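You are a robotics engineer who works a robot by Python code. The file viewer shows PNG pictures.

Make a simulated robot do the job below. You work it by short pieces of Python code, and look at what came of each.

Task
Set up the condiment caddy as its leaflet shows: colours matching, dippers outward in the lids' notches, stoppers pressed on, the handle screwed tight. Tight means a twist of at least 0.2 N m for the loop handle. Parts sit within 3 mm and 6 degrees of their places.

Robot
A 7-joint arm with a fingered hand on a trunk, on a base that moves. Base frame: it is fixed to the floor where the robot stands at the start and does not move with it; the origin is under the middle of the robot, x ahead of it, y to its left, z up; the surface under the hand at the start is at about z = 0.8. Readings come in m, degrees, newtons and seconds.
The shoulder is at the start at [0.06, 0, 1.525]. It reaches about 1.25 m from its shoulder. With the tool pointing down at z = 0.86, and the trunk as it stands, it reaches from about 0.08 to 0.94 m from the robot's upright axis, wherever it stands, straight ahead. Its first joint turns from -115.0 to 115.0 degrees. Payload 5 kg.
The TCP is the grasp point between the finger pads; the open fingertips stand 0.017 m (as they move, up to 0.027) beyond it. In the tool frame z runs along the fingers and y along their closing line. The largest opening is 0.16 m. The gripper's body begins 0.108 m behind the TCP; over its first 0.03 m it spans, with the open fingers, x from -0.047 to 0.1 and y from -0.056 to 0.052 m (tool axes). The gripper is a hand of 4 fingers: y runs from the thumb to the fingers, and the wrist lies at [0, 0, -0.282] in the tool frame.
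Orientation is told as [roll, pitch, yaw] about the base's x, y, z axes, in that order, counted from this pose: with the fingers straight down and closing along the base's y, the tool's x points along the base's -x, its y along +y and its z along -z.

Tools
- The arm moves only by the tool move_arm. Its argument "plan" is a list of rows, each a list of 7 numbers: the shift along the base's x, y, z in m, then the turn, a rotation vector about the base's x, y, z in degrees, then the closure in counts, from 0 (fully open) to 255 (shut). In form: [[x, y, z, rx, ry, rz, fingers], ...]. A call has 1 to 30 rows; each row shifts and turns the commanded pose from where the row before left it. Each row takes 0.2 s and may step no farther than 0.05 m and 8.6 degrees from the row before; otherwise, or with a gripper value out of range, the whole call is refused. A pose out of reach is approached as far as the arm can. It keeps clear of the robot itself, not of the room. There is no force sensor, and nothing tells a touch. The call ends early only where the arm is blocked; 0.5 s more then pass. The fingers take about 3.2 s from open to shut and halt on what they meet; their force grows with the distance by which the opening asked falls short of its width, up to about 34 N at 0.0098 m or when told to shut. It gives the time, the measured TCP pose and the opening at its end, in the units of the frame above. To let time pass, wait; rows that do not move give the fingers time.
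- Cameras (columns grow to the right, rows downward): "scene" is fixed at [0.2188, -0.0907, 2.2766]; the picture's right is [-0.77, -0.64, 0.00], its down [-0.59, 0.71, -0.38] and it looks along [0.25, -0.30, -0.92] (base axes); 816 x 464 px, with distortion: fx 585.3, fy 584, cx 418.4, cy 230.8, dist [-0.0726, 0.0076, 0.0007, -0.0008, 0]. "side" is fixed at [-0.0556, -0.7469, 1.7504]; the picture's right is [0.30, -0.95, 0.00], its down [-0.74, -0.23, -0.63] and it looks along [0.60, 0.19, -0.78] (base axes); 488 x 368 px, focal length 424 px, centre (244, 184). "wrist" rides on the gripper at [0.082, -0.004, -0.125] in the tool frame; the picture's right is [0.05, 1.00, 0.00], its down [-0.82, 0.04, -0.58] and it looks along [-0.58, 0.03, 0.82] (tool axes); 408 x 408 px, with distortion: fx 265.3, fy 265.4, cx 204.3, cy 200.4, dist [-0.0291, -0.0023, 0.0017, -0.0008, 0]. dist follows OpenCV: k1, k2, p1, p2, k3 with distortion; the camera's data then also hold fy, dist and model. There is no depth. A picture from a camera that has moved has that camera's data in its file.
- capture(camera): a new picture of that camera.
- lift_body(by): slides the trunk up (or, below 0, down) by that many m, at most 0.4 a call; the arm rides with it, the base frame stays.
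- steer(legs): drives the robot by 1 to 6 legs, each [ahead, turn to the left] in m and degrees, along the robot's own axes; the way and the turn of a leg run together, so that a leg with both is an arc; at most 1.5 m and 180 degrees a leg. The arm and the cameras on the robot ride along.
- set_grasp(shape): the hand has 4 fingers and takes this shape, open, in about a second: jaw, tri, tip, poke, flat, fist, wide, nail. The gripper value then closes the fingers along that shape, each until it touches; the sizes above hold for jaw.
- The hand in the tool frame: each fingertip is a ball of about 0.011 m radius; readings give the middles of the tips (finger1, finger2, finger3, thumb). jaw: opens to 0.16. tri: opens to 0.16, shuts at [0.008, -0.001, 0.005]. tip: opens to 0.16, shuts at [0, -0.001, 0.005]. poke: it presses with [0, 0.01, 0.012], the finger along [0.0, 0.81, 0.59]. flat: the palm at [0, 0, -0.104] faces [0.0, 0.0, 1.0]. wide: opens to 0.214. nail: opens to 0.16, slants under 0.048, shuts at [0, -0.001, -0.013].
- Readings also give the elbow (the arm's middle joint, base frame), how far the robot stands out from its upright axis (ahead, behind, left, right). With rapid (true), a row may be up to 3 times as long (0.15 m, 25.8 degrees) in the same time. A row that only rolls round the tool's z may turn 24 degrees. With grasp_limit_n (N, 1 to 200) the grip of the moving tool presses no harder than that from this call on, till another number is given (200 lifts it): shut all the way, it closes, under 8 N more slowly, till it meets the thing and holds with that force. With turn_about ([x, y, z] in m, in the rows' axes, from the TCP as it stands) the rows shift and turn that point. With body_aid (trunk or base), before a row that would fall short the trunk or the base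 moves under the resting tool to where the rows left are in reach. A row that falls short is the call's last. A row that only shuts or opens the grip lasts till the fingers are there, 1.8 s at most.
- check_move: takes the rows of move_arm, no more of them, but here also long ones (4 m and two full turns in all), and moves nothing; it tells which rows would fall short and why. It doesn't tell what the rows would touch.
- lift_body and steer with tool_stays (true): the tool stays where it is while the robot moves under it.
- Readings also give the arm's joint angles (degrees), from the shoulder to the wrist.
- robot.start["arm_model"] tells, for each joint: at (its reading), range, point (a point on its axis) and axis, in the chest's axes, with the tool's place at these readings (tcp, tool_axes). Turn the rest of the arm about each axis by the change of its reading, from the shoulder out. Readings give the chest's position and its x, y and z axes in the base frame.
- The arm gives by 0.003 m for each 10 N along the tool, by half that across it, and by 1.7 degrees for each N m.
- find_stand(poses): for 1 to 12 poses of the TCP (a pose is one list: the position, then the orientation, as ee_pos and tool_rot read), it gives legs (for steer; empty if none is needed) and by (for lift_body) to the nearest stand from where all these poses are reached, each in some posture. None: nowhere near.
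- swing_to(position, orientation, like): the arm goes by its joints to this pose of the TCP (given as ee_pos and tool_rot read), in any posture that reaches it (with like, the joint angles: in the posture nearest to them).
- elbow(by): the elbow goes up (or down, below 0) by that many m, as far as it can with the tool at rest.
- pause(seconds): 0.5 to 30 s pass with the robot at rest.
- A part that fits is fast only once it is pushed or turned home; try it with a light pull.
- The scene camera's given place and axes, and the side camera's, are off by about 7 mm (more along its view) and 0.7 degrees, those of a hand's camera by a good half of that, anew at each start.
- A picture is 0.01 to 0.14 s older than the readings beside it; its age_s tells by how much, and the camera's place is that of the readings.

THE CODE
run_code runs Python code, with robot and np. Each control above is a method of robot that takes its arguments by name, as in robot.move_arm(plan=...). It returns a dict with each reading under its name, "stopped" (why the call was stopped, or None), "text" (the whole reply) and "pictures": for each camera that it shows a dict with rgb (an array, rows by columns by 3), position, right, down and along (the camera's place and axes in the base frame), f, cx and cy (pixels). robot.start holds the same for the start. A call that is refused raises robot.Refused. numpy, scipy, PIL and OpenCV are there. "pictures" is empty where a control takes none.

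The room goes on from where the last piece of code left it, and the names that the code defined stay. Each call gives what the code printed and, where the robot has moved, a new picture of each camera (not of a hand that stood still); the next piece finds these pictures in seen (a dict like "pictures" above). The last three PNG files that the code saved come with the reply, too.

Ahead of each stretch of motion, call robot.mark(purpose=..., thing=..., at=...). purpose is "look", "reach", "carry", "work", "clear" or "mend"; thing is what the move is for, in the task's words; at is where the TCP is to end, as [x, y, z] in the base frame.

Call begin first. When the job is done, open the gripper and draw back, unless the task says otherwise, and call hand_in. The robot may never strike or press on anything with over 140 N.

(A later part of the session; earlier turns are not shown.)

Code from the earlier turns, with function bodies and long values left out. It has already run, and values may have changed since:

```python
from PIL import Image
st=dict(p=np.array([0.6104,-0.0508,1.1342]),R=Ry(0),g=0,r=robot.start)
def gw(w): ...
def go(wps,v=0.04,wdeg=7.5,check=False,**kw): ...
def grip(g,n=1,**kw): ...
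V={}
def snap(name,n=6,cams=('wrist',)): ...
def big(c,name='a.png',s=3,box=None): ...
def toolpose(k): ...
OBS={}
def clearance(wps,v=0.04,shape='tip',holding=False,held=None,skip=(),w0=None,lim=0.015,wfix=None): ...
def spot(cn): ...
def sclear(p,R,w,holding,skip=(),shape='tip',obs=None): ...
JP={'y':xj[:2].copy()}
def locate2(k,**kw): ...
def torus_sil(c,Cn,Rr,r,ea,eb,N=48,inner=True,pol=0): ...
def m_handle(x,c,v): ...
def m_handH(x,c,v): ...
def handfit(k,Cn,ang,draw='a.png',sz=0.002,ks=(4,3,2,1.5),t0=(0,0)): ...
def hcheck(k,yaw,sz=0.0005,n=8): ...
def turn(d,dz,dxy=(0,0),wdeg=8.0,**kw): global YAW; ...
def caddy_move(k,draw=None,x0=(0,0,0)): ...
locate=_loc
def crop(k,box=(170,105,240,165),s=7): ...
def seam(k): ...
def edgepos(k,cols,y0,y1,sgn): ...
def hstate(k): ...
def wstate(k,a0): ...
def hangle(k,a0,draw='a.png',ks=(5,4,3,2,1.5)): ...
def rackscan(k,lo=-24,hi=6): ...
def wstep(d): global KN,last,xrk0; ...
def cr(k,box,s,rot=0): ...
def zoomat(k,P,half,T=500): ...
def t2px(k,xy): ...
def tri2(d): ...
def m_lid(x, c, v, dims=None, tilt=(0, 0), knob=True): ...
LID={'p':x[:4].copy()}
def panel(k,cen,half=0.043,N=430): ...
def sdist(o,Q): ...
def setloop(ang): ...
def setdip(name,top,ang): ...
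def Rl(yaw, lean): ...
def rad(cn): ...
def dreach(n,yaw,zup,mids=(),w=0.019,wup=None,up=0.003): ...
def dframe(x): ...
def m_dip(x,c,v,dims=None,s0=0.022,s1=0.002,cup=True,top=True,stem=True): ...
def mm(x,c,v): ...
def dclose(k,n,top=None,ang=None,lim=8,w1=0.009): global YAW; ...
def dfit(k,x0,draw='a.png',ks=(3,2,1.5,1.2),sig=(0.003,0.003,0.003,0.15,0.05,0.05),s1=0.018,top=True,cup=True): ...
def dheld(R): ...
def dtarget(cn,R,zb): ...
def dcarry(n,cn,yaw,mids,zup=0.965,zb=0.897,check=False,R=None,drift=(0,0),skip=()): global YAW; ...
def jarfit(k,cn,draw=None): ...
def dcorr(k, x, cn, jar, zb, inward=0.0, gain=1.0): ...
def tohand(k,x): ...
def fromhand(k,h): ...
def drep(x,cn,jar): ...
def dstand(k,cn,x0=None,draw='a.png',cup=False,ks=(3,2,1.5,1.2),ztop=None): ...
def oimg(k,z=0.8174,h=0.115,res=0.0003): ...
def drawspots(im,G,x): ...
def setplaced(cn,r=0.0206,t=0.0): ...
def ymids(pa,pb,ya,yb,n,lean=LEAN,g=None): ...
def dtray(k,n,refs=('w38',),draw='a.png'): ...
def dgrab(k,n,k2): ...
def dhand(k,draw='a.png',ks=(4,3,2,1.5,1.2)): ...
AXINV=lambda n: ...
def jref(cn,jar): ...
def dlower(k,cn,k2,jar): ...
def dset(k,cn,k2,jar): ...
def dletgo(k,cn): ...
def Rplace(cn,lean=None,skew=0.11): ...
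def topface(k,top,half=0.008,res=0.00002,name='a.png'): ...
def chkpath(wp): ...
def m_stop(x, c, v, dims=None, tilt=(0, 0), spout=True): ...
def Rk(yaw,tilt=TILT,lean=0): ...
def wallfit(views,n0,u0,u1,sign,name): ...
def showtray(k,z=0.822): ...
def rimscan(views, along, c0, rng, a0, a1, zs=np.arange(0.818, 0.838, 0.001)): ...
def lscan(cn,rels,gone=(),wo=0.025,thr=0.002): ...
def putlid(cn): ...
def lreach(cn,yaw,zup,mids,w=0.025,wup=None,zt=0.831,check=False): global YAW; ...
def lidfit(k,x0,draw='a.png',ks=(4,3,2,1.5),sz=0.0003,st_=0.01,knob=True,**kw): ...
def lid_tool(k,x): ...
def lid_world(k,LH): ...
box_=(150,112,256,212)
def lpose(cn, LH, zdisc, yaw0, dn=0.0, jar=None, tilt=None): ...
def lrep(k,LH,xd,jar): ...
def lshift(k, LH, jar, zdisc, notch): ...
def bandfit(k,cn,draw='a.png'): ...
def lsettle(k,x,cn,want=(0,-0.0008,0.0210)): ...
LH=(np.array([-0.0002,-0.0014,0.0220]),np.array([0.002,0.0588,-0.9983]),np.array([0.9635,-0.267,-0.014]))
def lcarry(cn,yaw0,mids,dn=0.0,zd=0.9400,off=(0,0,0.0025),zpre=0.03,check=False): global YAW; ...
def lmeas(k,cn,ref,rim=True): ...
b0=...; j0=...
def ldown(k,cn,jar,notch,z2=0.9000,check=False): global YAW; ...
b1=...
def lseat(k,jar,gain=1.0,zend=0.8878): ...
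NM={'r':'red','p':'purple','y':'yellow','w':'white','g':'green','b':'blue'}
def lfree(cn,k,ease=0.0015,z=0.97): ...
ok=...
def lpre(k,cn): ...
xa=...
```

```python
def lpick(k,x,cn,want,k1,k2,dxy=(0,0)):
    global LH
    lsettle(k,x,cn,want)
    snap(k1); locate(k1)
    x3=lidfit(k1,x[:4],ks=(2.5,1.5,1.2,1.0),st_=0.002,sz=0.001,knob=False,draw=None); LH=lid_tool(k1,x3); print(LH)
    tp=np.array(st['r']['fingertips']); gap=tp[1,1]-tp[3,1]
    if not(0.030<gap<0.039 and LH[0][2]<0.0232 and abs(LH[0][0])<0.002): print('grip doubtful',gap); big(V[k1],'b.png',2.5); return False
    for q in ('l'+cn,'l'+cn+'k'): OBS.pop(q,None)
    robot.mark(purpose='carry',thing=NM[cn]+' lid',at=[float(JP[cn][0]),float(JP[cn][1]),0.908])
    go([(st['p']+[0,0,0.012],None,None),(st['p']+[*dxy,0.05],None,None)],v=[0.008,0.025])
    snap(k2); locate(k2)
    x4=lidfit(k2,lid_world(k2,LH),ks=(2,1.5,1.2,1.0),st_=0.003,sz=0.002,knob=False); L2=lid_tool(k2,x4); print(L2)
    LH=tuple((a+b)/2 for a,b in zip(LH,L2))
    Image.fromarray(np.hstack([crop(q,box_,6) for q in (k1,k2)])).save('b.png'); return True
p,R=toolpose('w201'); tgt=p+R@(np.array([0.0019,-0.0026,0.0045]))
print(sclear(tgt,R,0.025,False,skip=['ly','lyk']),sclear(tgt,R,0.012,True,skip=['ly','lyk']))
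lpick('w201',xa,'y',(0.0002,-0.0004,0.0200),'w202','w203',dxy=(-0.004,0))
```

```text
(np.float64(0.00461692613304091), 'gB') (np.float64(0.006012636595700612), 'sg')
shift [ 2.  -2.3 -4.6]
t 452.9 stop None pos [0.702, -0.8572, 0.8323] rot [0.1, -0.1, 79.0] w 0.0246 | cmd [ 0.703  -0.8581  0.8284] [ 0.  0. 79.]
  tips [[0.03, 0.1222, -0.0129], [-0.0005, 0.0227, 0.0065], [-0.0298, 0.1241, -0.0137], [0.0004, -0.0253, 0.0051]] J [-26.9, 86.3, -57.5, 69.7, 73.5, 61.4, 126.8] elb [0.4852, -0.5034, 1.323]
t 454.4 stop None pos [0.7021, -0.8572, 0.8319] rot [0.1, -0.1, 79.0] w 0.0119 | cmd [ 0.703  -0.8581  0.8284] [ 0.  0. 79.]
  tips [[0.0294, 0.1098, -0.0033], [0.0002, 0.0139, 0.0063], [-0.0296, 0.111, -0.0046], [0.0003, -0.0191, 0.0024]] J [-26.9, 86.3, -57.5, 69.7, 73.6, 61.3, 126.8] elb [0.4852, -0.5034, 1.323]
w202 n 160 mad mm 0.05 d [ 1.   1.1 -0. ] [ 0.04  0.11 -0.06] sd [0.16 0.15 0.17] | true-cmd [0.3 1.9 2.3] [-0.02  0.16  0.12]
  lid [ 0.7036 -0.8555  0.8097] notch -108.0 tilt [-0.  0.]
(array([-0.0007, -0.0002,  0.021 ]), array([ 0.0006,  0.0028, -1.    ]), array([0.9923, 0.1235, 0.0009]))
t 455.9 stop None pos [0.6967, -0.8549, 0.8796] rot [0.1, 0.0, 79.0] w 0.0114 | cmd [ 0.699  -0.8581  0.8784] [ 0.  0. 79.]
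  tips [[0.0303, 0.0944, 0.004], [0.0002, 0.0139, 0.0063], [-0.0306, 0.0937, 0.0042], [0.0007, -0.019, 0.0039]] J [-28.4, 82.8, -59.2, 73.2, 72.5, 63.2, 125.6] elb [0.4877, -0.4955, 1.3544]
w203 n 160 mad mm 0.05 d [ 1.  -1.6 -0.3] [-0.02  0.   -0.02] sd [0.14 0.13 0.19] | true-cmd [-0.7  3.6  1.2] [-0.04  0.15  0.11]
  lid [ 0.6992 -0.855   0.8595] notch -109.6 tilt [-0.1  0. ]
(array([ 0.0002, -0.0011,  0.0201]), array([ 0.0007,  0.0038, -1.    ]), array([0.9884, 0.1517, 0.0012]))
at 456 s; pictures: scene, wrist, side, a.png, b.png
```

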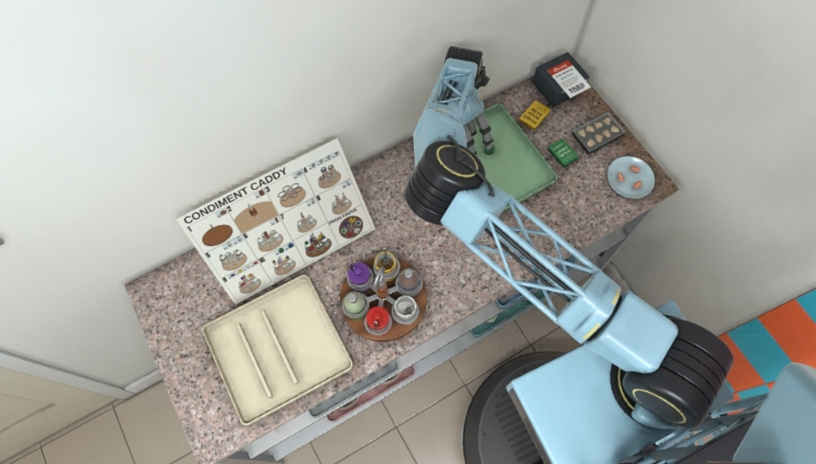

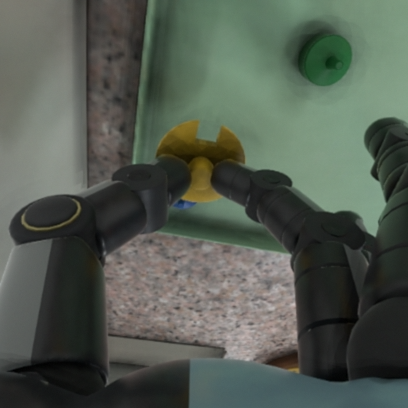

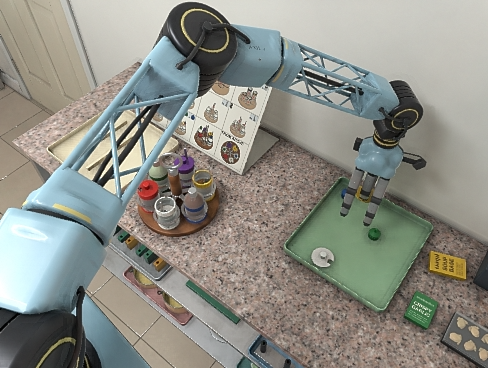

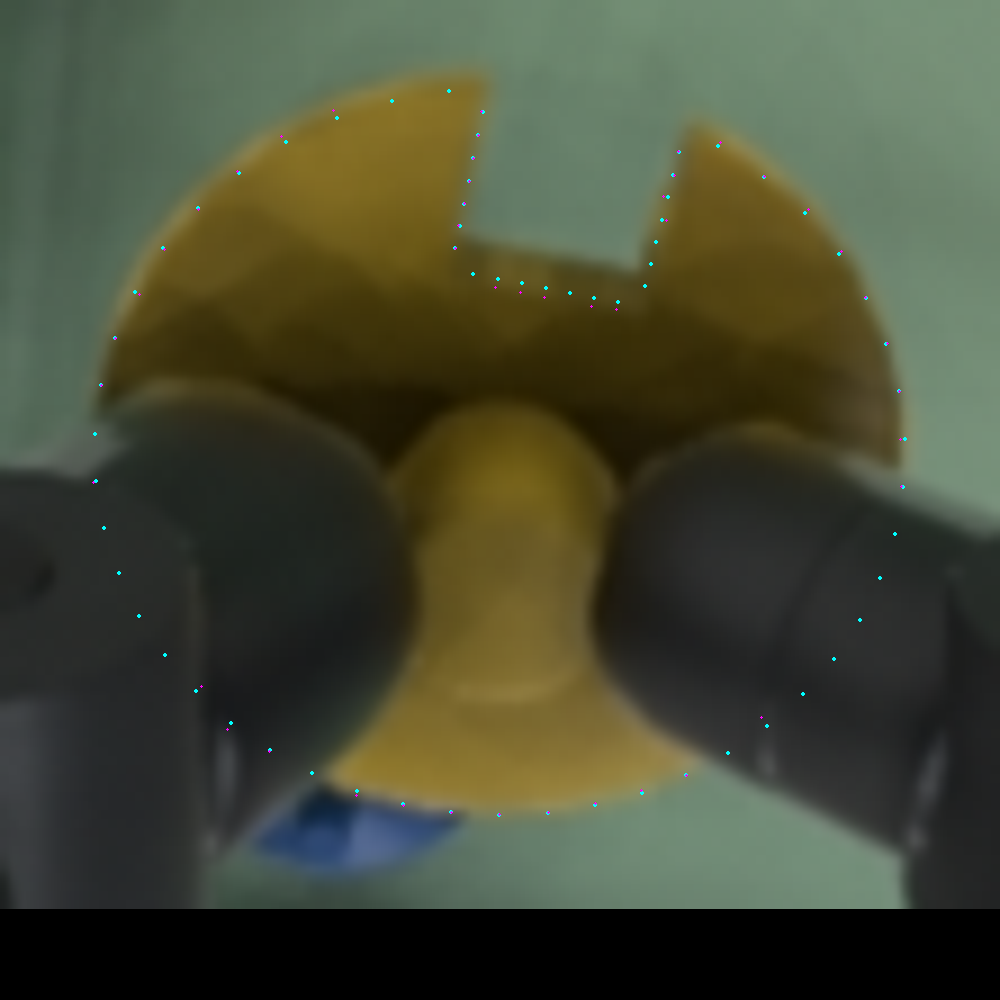

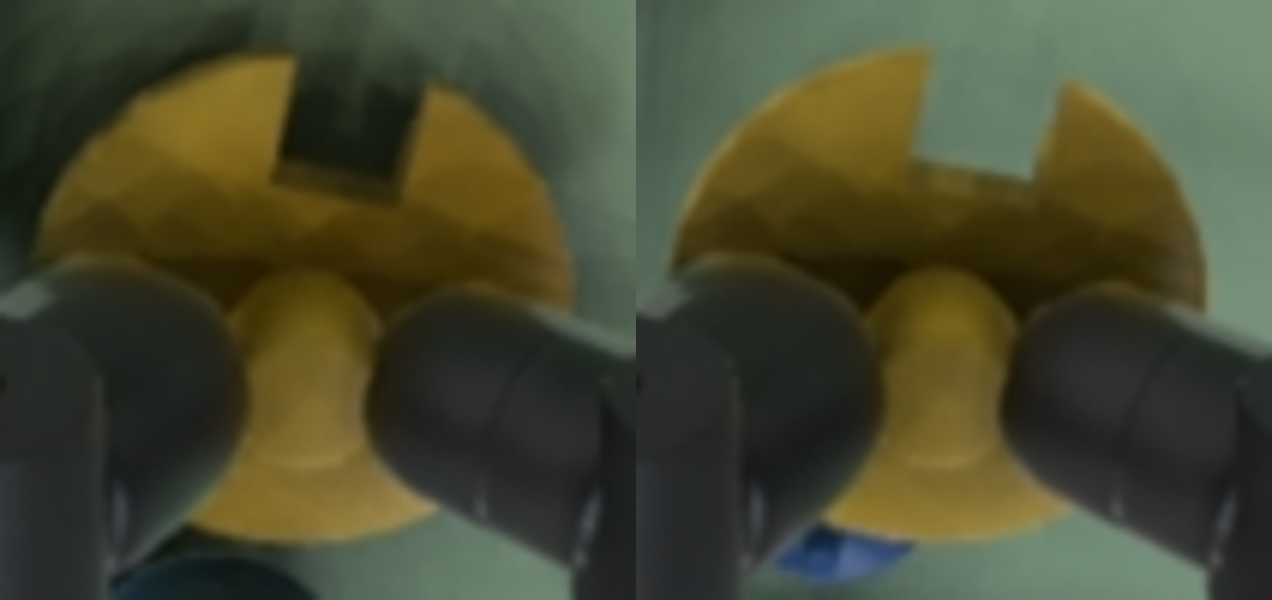

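```python
L2=(np.array([0.0003,-0.0011,0.0202]),np.array([0.001,0.003,-1.0]),np.array([0.9884,0.1517,0.001]))
x3=lidfit('w202',lid_world('w202',L2),ks=(1.5,1.2,1.0),st_=0.002,sz=0.001,knob=False,draw=None); L1=lid_tool('w202',x3); print(L1)
LH=tuple((a+b)/2 for a,b in zip(L1,L2))
ok=lcarry('y',-230.5,[(np.array([0.675,-0.80,0.945]),Rk(-275,0),None),(np.array([0.635,-0.62,0.995]),Rk(-250,0),None),(np.array([0.612,-0.49,1.0]),Rk(-233,0),None)],off=(-0.0005,0.003,0.002),zd=0.9415)
if ok: xd,j0,b0=lmeas('w204','y','w203')
```

```text
lid [ 0.7043 -0.8579  0.8124] notch -111.2 tilt [-0. -0.]
(array([ 0.0015, -0.0014,  0.0183]), array([ 0.0016,  0.0033, -1.    ]), array([0.9839, 0.1786, 0.0021]))
[ 0.6038 -0.4301  0.9588] -228.000322847466
rows 15 clear: {'Dy': (5.2, 14, [0.022, 0.0, 0.022])}
every row is in reach
t 459.3 stop None pos [0.6032, -0.4289, 0.9617] rot [0.0, 0.0, 131.9] w 0.0113 | cmd [ 0.6038 -0.4301  0.9588] [  0.   0. 132.]
  tips [[0.0303, 0.0944, 0.004], [0.0002, 0.0139, 0.0063], [-0.0306, 0.0937, 0.0042], [0.0003, -0.0189, 0.0044]] J [-70.7, 62.9, -54.1, 109.9, 70.8, 49.8, 88.3] elb [0.3384, -0.1792, 1.5324]
w204 n 160 mad mm 0.04 d [ 0.9  1.  -0.6] [-0.01 -0.01 -0.08] sd [0.12 0.22 0.05] | true-cmd [-0.7  2.1  2. ] [-0.02  0.03 -0.13]
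  dipper y bearing err 0.4 lean out 0.0 ccw 0.0 stem r,t 20.1 -0.0 cup r,t 10.7 -0.1 foot z 0.8525
  jar y seen-known [-0.1 -0.9] to spot [0.6 0.1]
  band y seen-known [-0.5 -0.5]
  lid [ 0.6046 -0.4278  0.9415] notch -57.6 tilt [-0.1 -0.2] | jar-lid (e,t) [0.  0.1] stem in lid (e,t) [19.5  0.6]
at 459 s; pictures: scene, wrist, side, c.png, a.png, b.png
```

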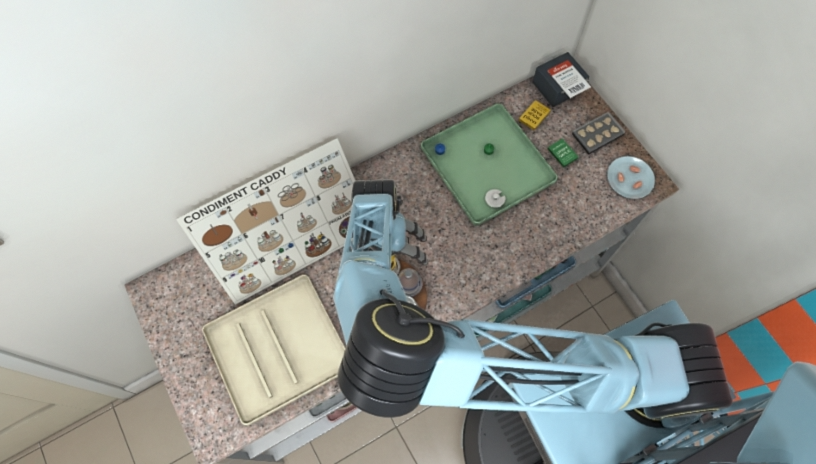

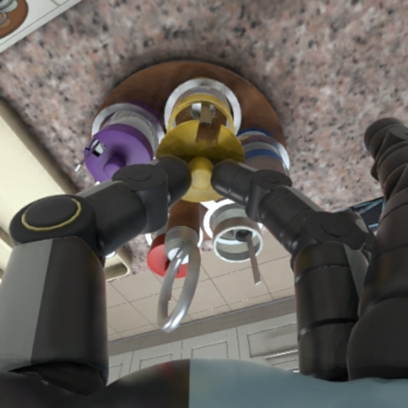

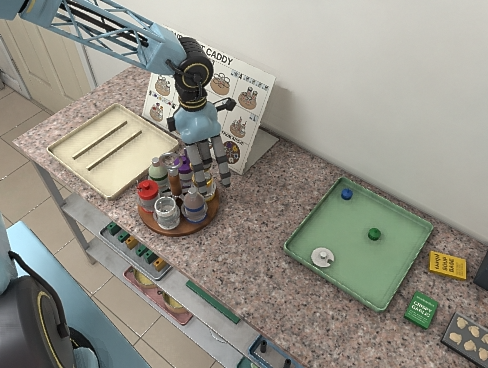

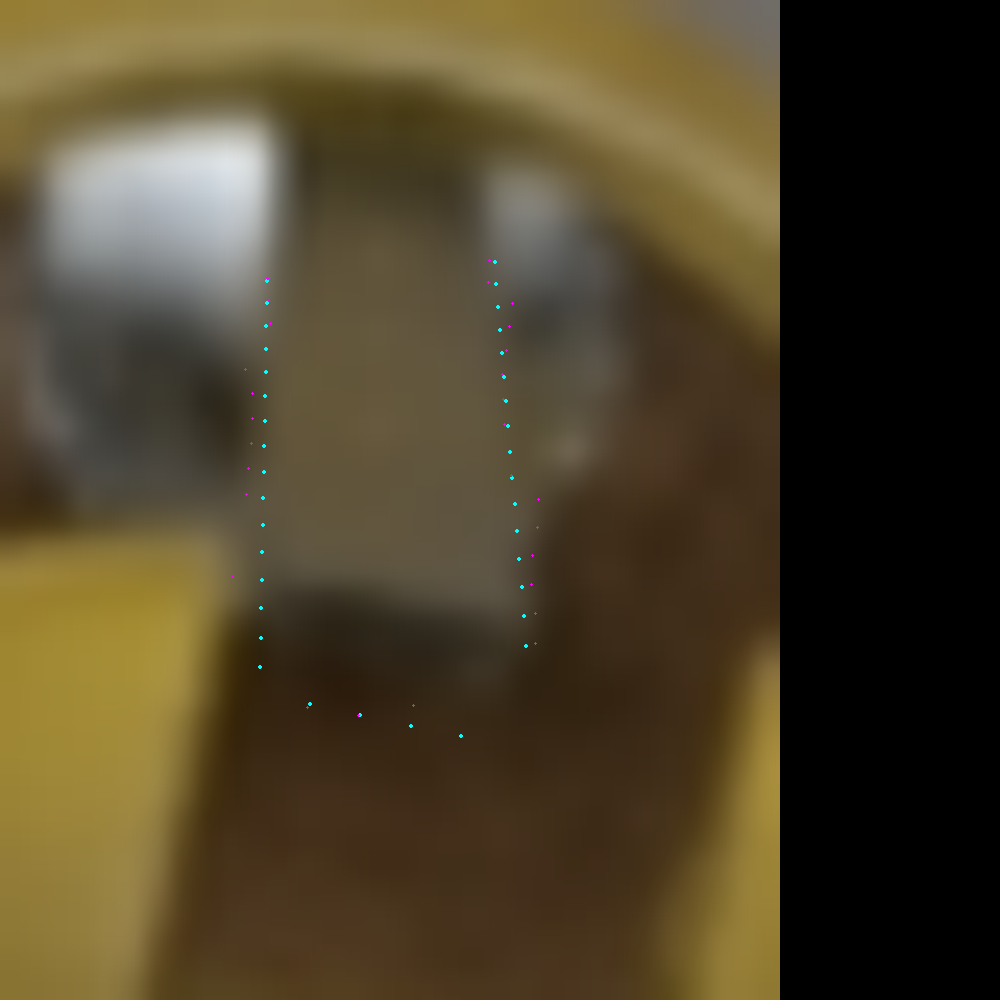

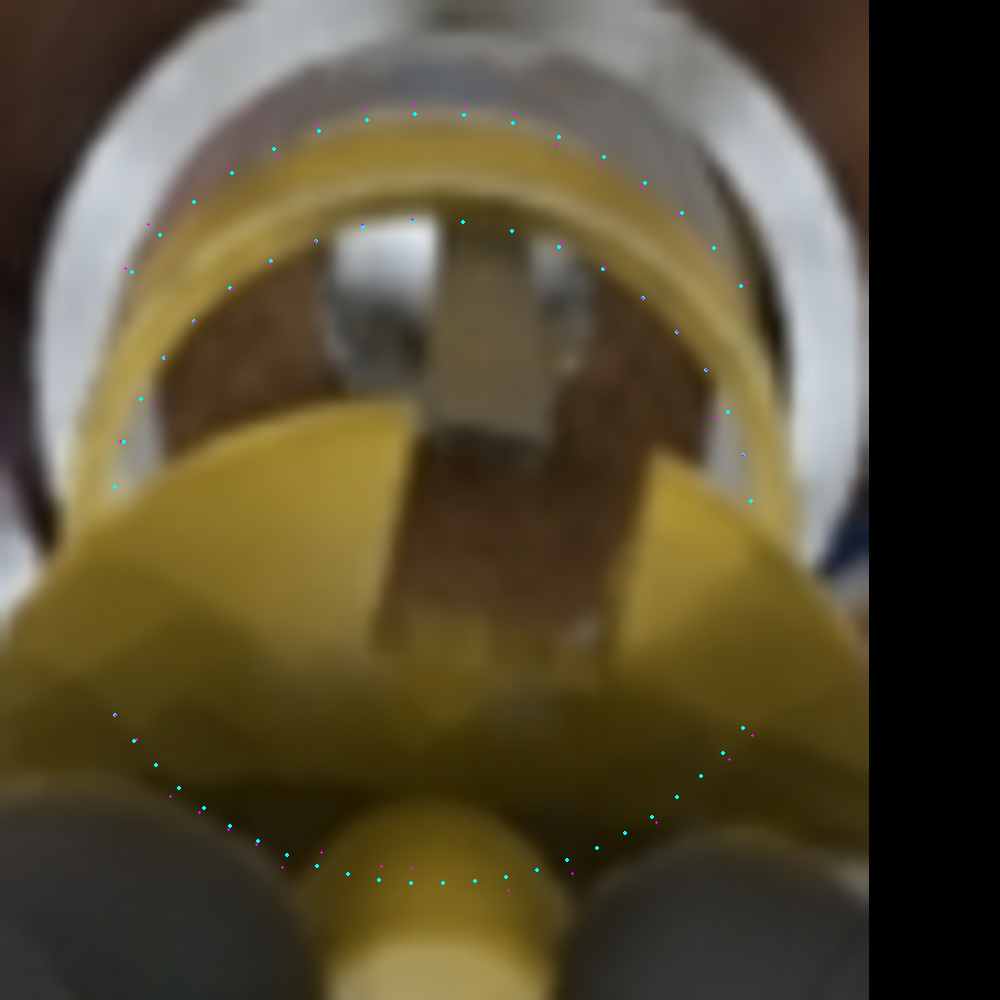

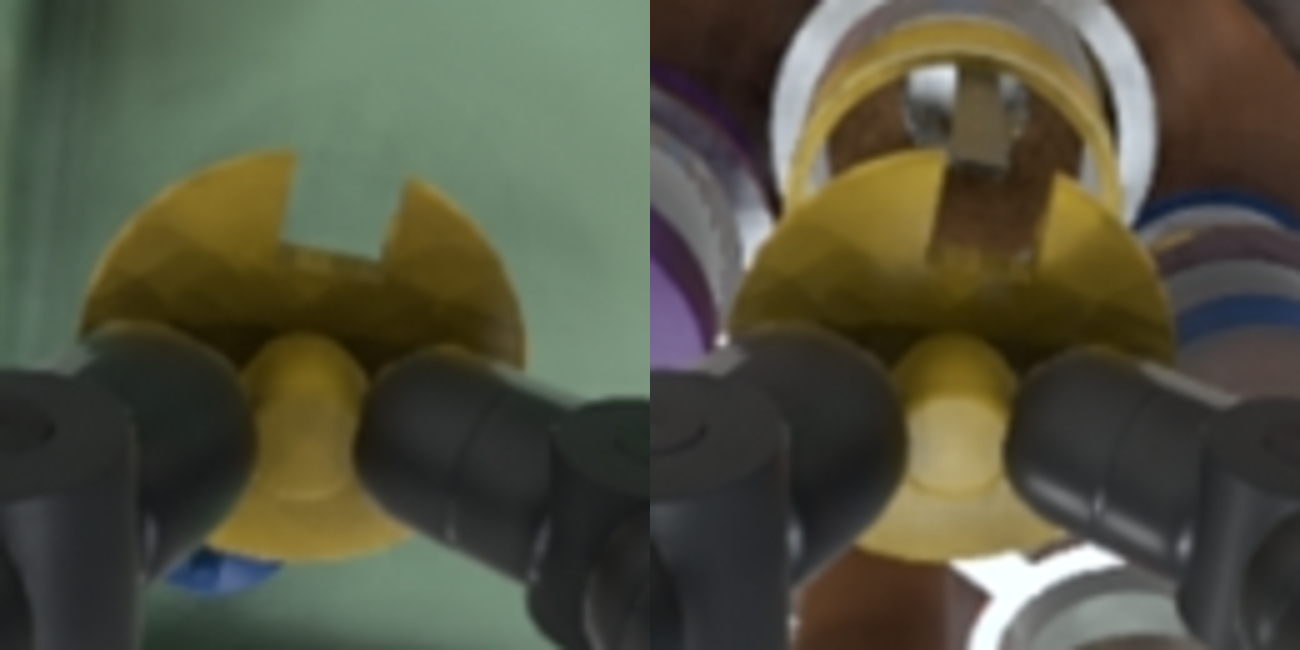

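```python
LH=(np.array([0.0003,-0.0011,0.0203]),np.array([0.001,0.003,-1.0]),np.array([0.9863,0.165,0.001]))
if ldown('w204','y',(j0+b0)/2,-57.0): xd,_,b1=lmeas('w205','y','w204',rim=False)
```

```text
rows 7 clear: {'bb': (14.6, 6, [-0.03, 0.094, 0.005]), 'bb2': (14.6, 6, [-0.03, 0.094, 0.005]), 'Dy': (11.1, 4, [0.0, 0.016, 0.006])}
t 461.3 stop None pos [0.6021, -0.4287, 0.9216] rot [0.1, 0.0, 132.4] w 0.0113 | cmd [ 0.6041 -0.4303  0.9183] [  0.    0.  132.6]
  tips [[0.0303, 0.0944, 0.004], [0.0002, 0.0139, 0.0063], [-0.0306, 0.0937, 0.0042], [0.0003, -0.0189, 0.0044]] J [-68.7, 65.3, -50.6, 108.8, 73.4, 47.1, 86.4] elb [0.3536, -0.1869, 1.5072]
w205 n 123 mad mm 0.05 d [ 0.6  0.3 -0.2] [-0.06  0.03 -0.06] sd [0.12 0.19 0.06] | true-cmd [-0.6  2.4  2.8] [-0.03  0.07 -0.25]
  dipper y bearing err 0.3 lean out 0.0 ccw 0.0 stem r,t 21.7 0.5 cup r,t 12.2 0.4 foot z 0.8526
  band y seen-known [-0.3 -0.6]
  lid [ 0.6045 -0.4273  0.9008] notch -57.1 tilt [-0.  -0.1] | jar-lid (e,t) [ 0.2 -0.2] stem in lid (e,t) [21.5  0.8]
at 461 s; pictures: scene, wrist, side, c.png, a.png, b.png
```

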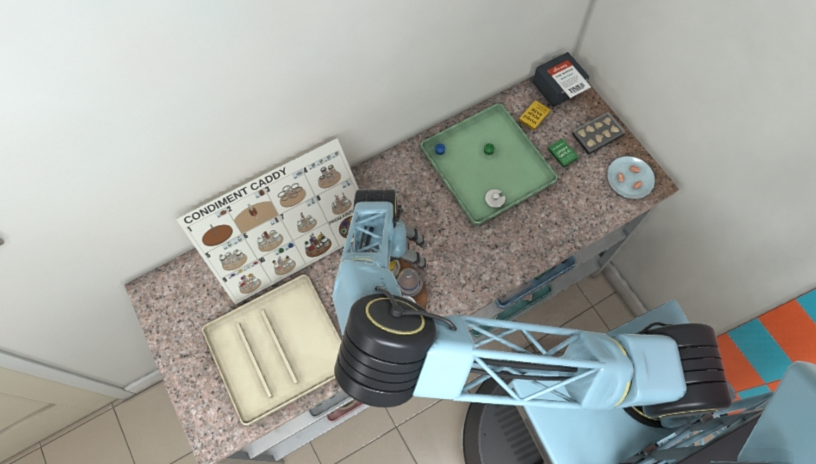

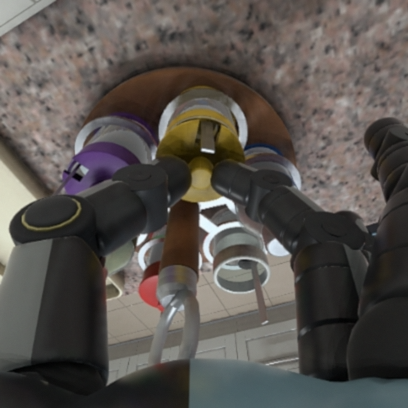

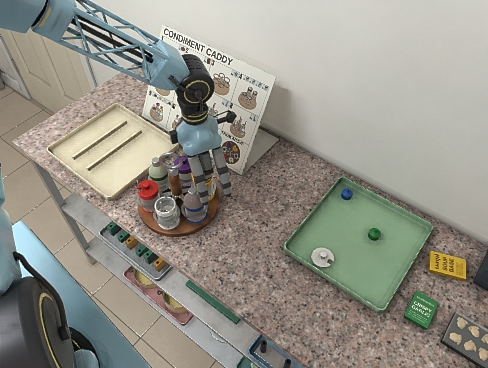

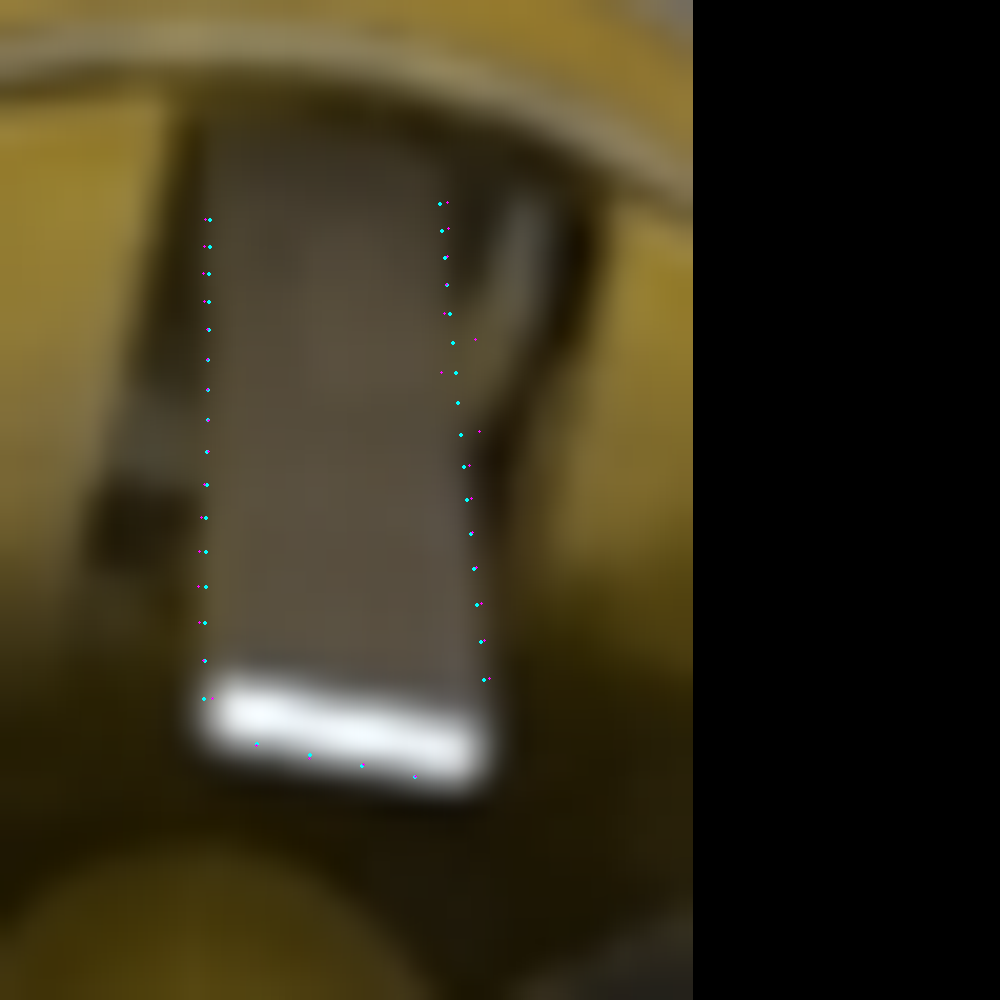

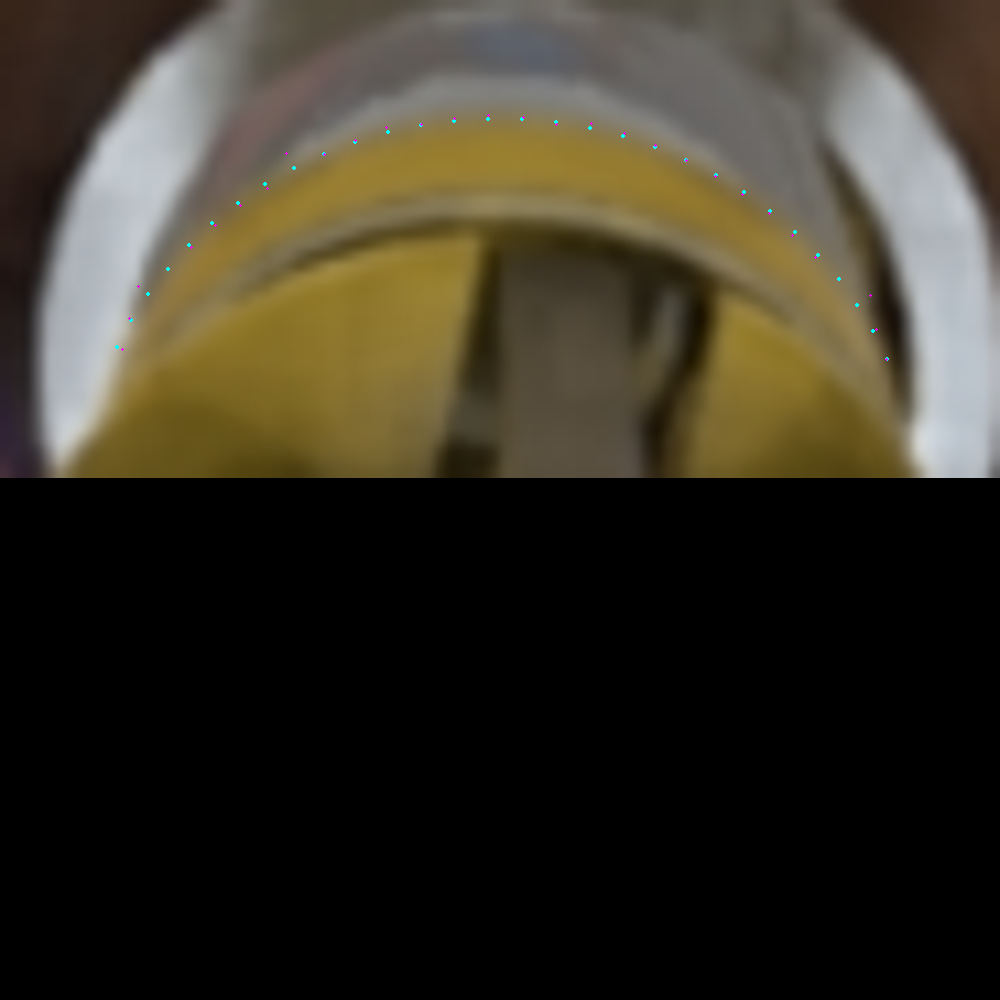

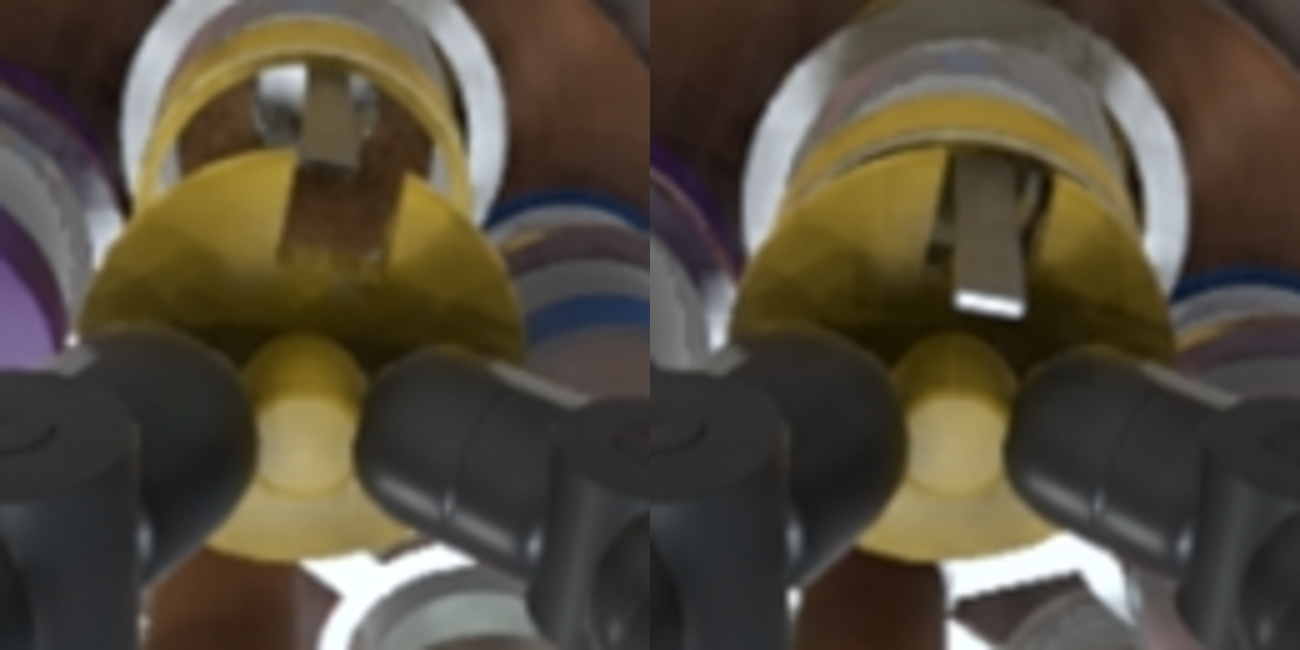

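```python
lseat('w205',b1+(j0-b0)/2,zend=0.8882)
xd,_,b2=lmeas('w206','y','w205',rim=False)
```

```text
t 462.7 stop None pos [0.6051, -0.4281, 0.91] rot [0.1, 0.0, 132.4] w 0.0105 | cmd [ 0.6043 -0.4307  0.9057] [  0.    0.  132.6]
  tips [[0.0303, 0.0944, 0.004], [0.0002, 0.0139, 0.0063], [-0.0306, 0.0937, 0.0042], [0.0003, -0.0189, 0.0044]] J [-68.5, 66.7, -50.3, 108.2, 74.7, 47.1, 85.8] elb [0.3593, -0.1844, 1.497]
w206 n 102 mad mm 0.05 d [ 0.8  0.7 -0.7] [ 0.02  0.01 -0.01] sd [0.13 0.18 0.06] | true-cmd [0.1 2.2 4. ] [-0.07  0.03 -0.28]
  dipper y bearing err 0.7 lean out 0.0 ccw 0.0 stem r,t 23.5 1.1 cup r,t 14.0 1.0 foot z 0.8525
  band y seen-known [-0.1 -0.7]
  lid [ 0.6054 -0.428   0.8894] notch -57.1 tilt [-0.1 -0.1] | jar-lid (e,t) [-0.6 -0.4] stem in lid (e,t) [22.3  1. ]
at 463 s; pictures: scene, wrist, side, c.png, a.png, b.png
```

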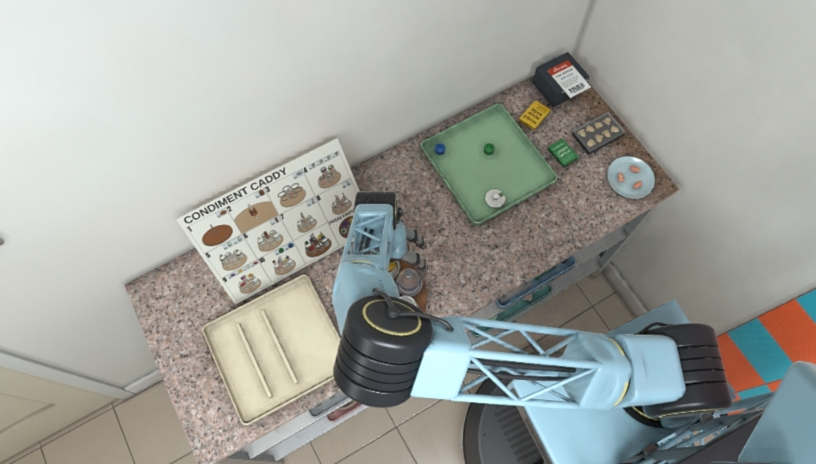

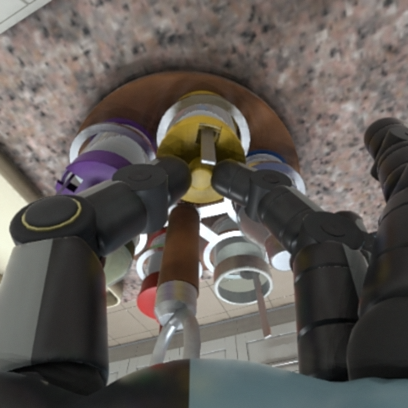

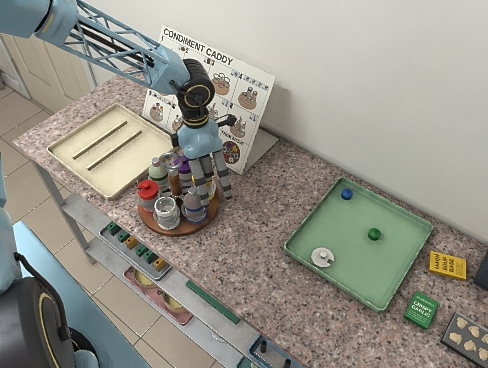

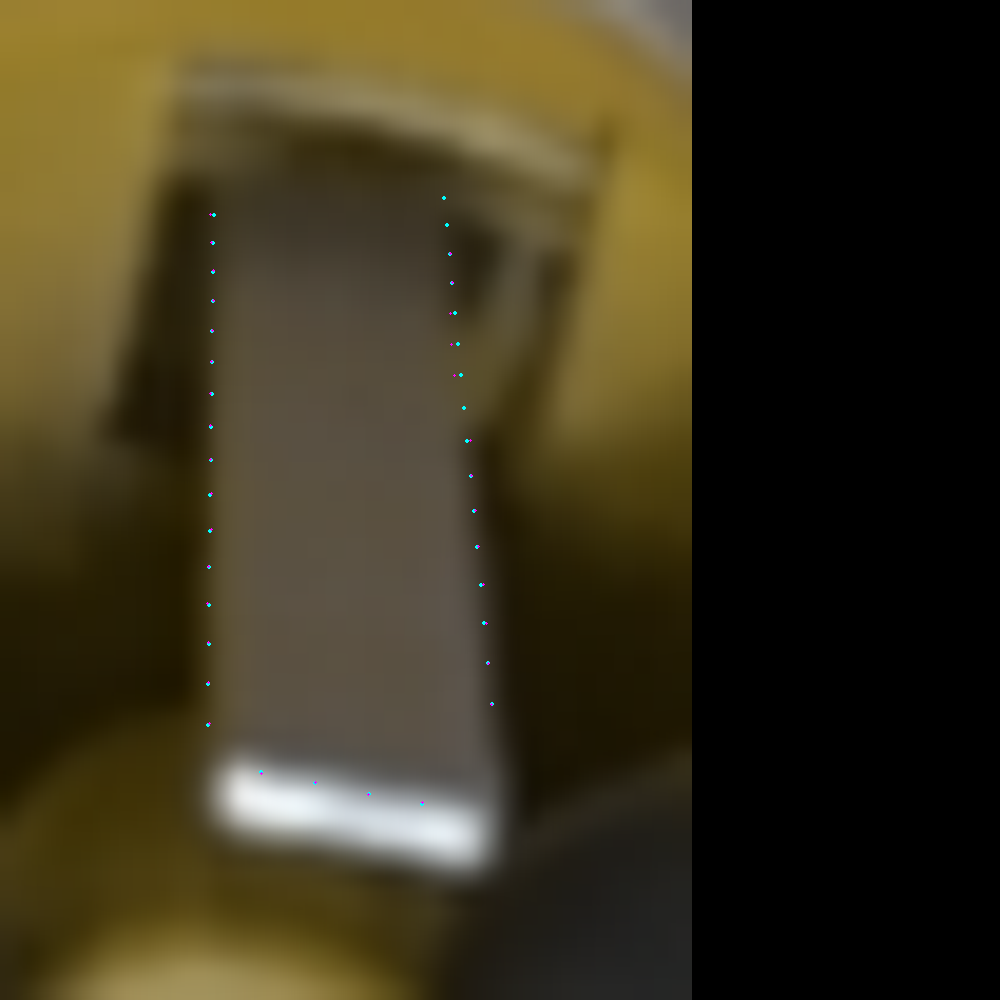

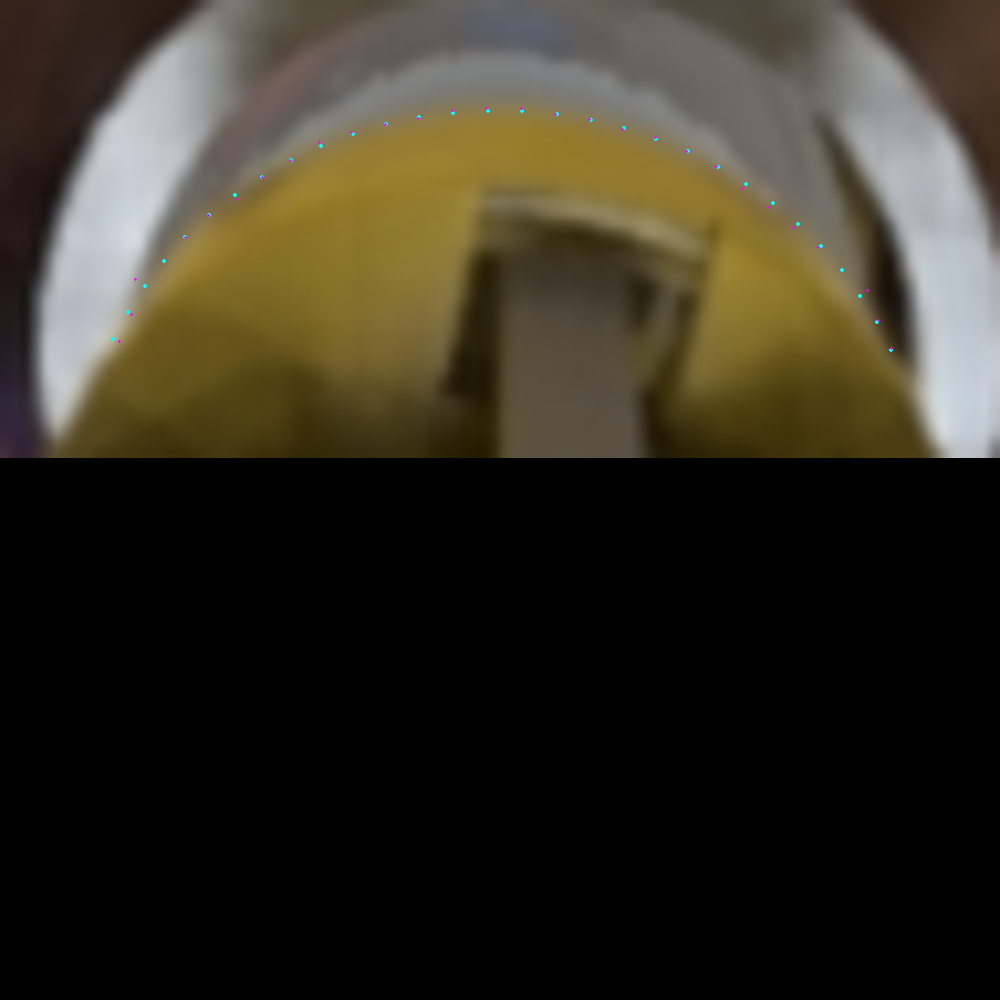

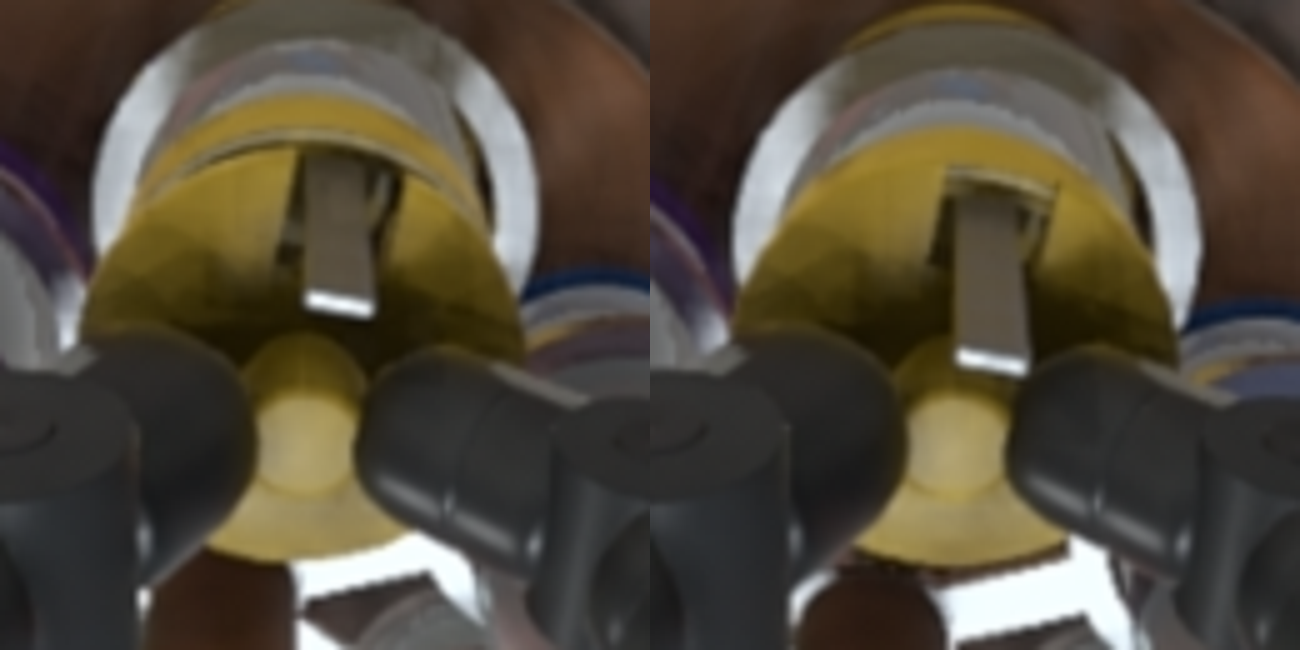

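```python
lfree('y','w207',ease=0.001)
```

```text
t 465.0 stop None pos [0.6039, -0.4296, 0.9087] rot [0.2, 0.0, 132.4] w 0.0317 | cmd [ 0.6043 -0.4307  0.9067] [  0.    0.  132.6]
  tips [[0.03, 0.1219, -0.0129], [-0.0009, 0.0263, 0.0053], [-0.0296, 0.1223, -0.0125], [-0.0008, -0.028, 0.0038]] J [-68.4, 66.7, -50.2, 108.2, 74.7, 47.0, 85.8] elb [0.3574, -0.184, 1.496]
rows 5 clear: {}
t 466.6 stop None pos [0.6049, -0.4296, 0.9716] rot [0.1, 0.0, 132.4] w 0.0249 | cmd [ 0.6043 -0.4307  0.97  ] [  0.    0.  132.6]
  tips [[0.0297, 0.1228, -0.0118], [0.0005, 0.0229, 0.0072], [-0.0294, 0.1253, -0.0154], [-0.0005, -0.0259, 0.0041]] J [-70.8, 61.9, -54.6, 109.7, 69.3, 50.2, 88.7] elb [0.3346, -0.1847, 1.5383]
w207 n 160 mad mm 0.04 d [-0.7 -0.5  0.1] [-0.01 -0.01 -0.01] sd [0.12 0.23 0.06] | true-cmd [1.6 2.2 1.8] [-0.03  0.   -0.27]
  lid [ 0.6053 -0.4281  0.8907] notch 302.4 tilt [ 0.1 -0. ]
  dipper y bearing err 0.1 lean out 0.0 ccw 0.0 stem r,t 22.0 0.8 cup r,t 12.5 0.7 foot z 0.8526
  band y seen-known [-0.1 -0.3]
lid-spot [ 1.3 -0.2] notch err -0.0
at 467 s; pictures: scene, wrist, side, b.png, a.png
```

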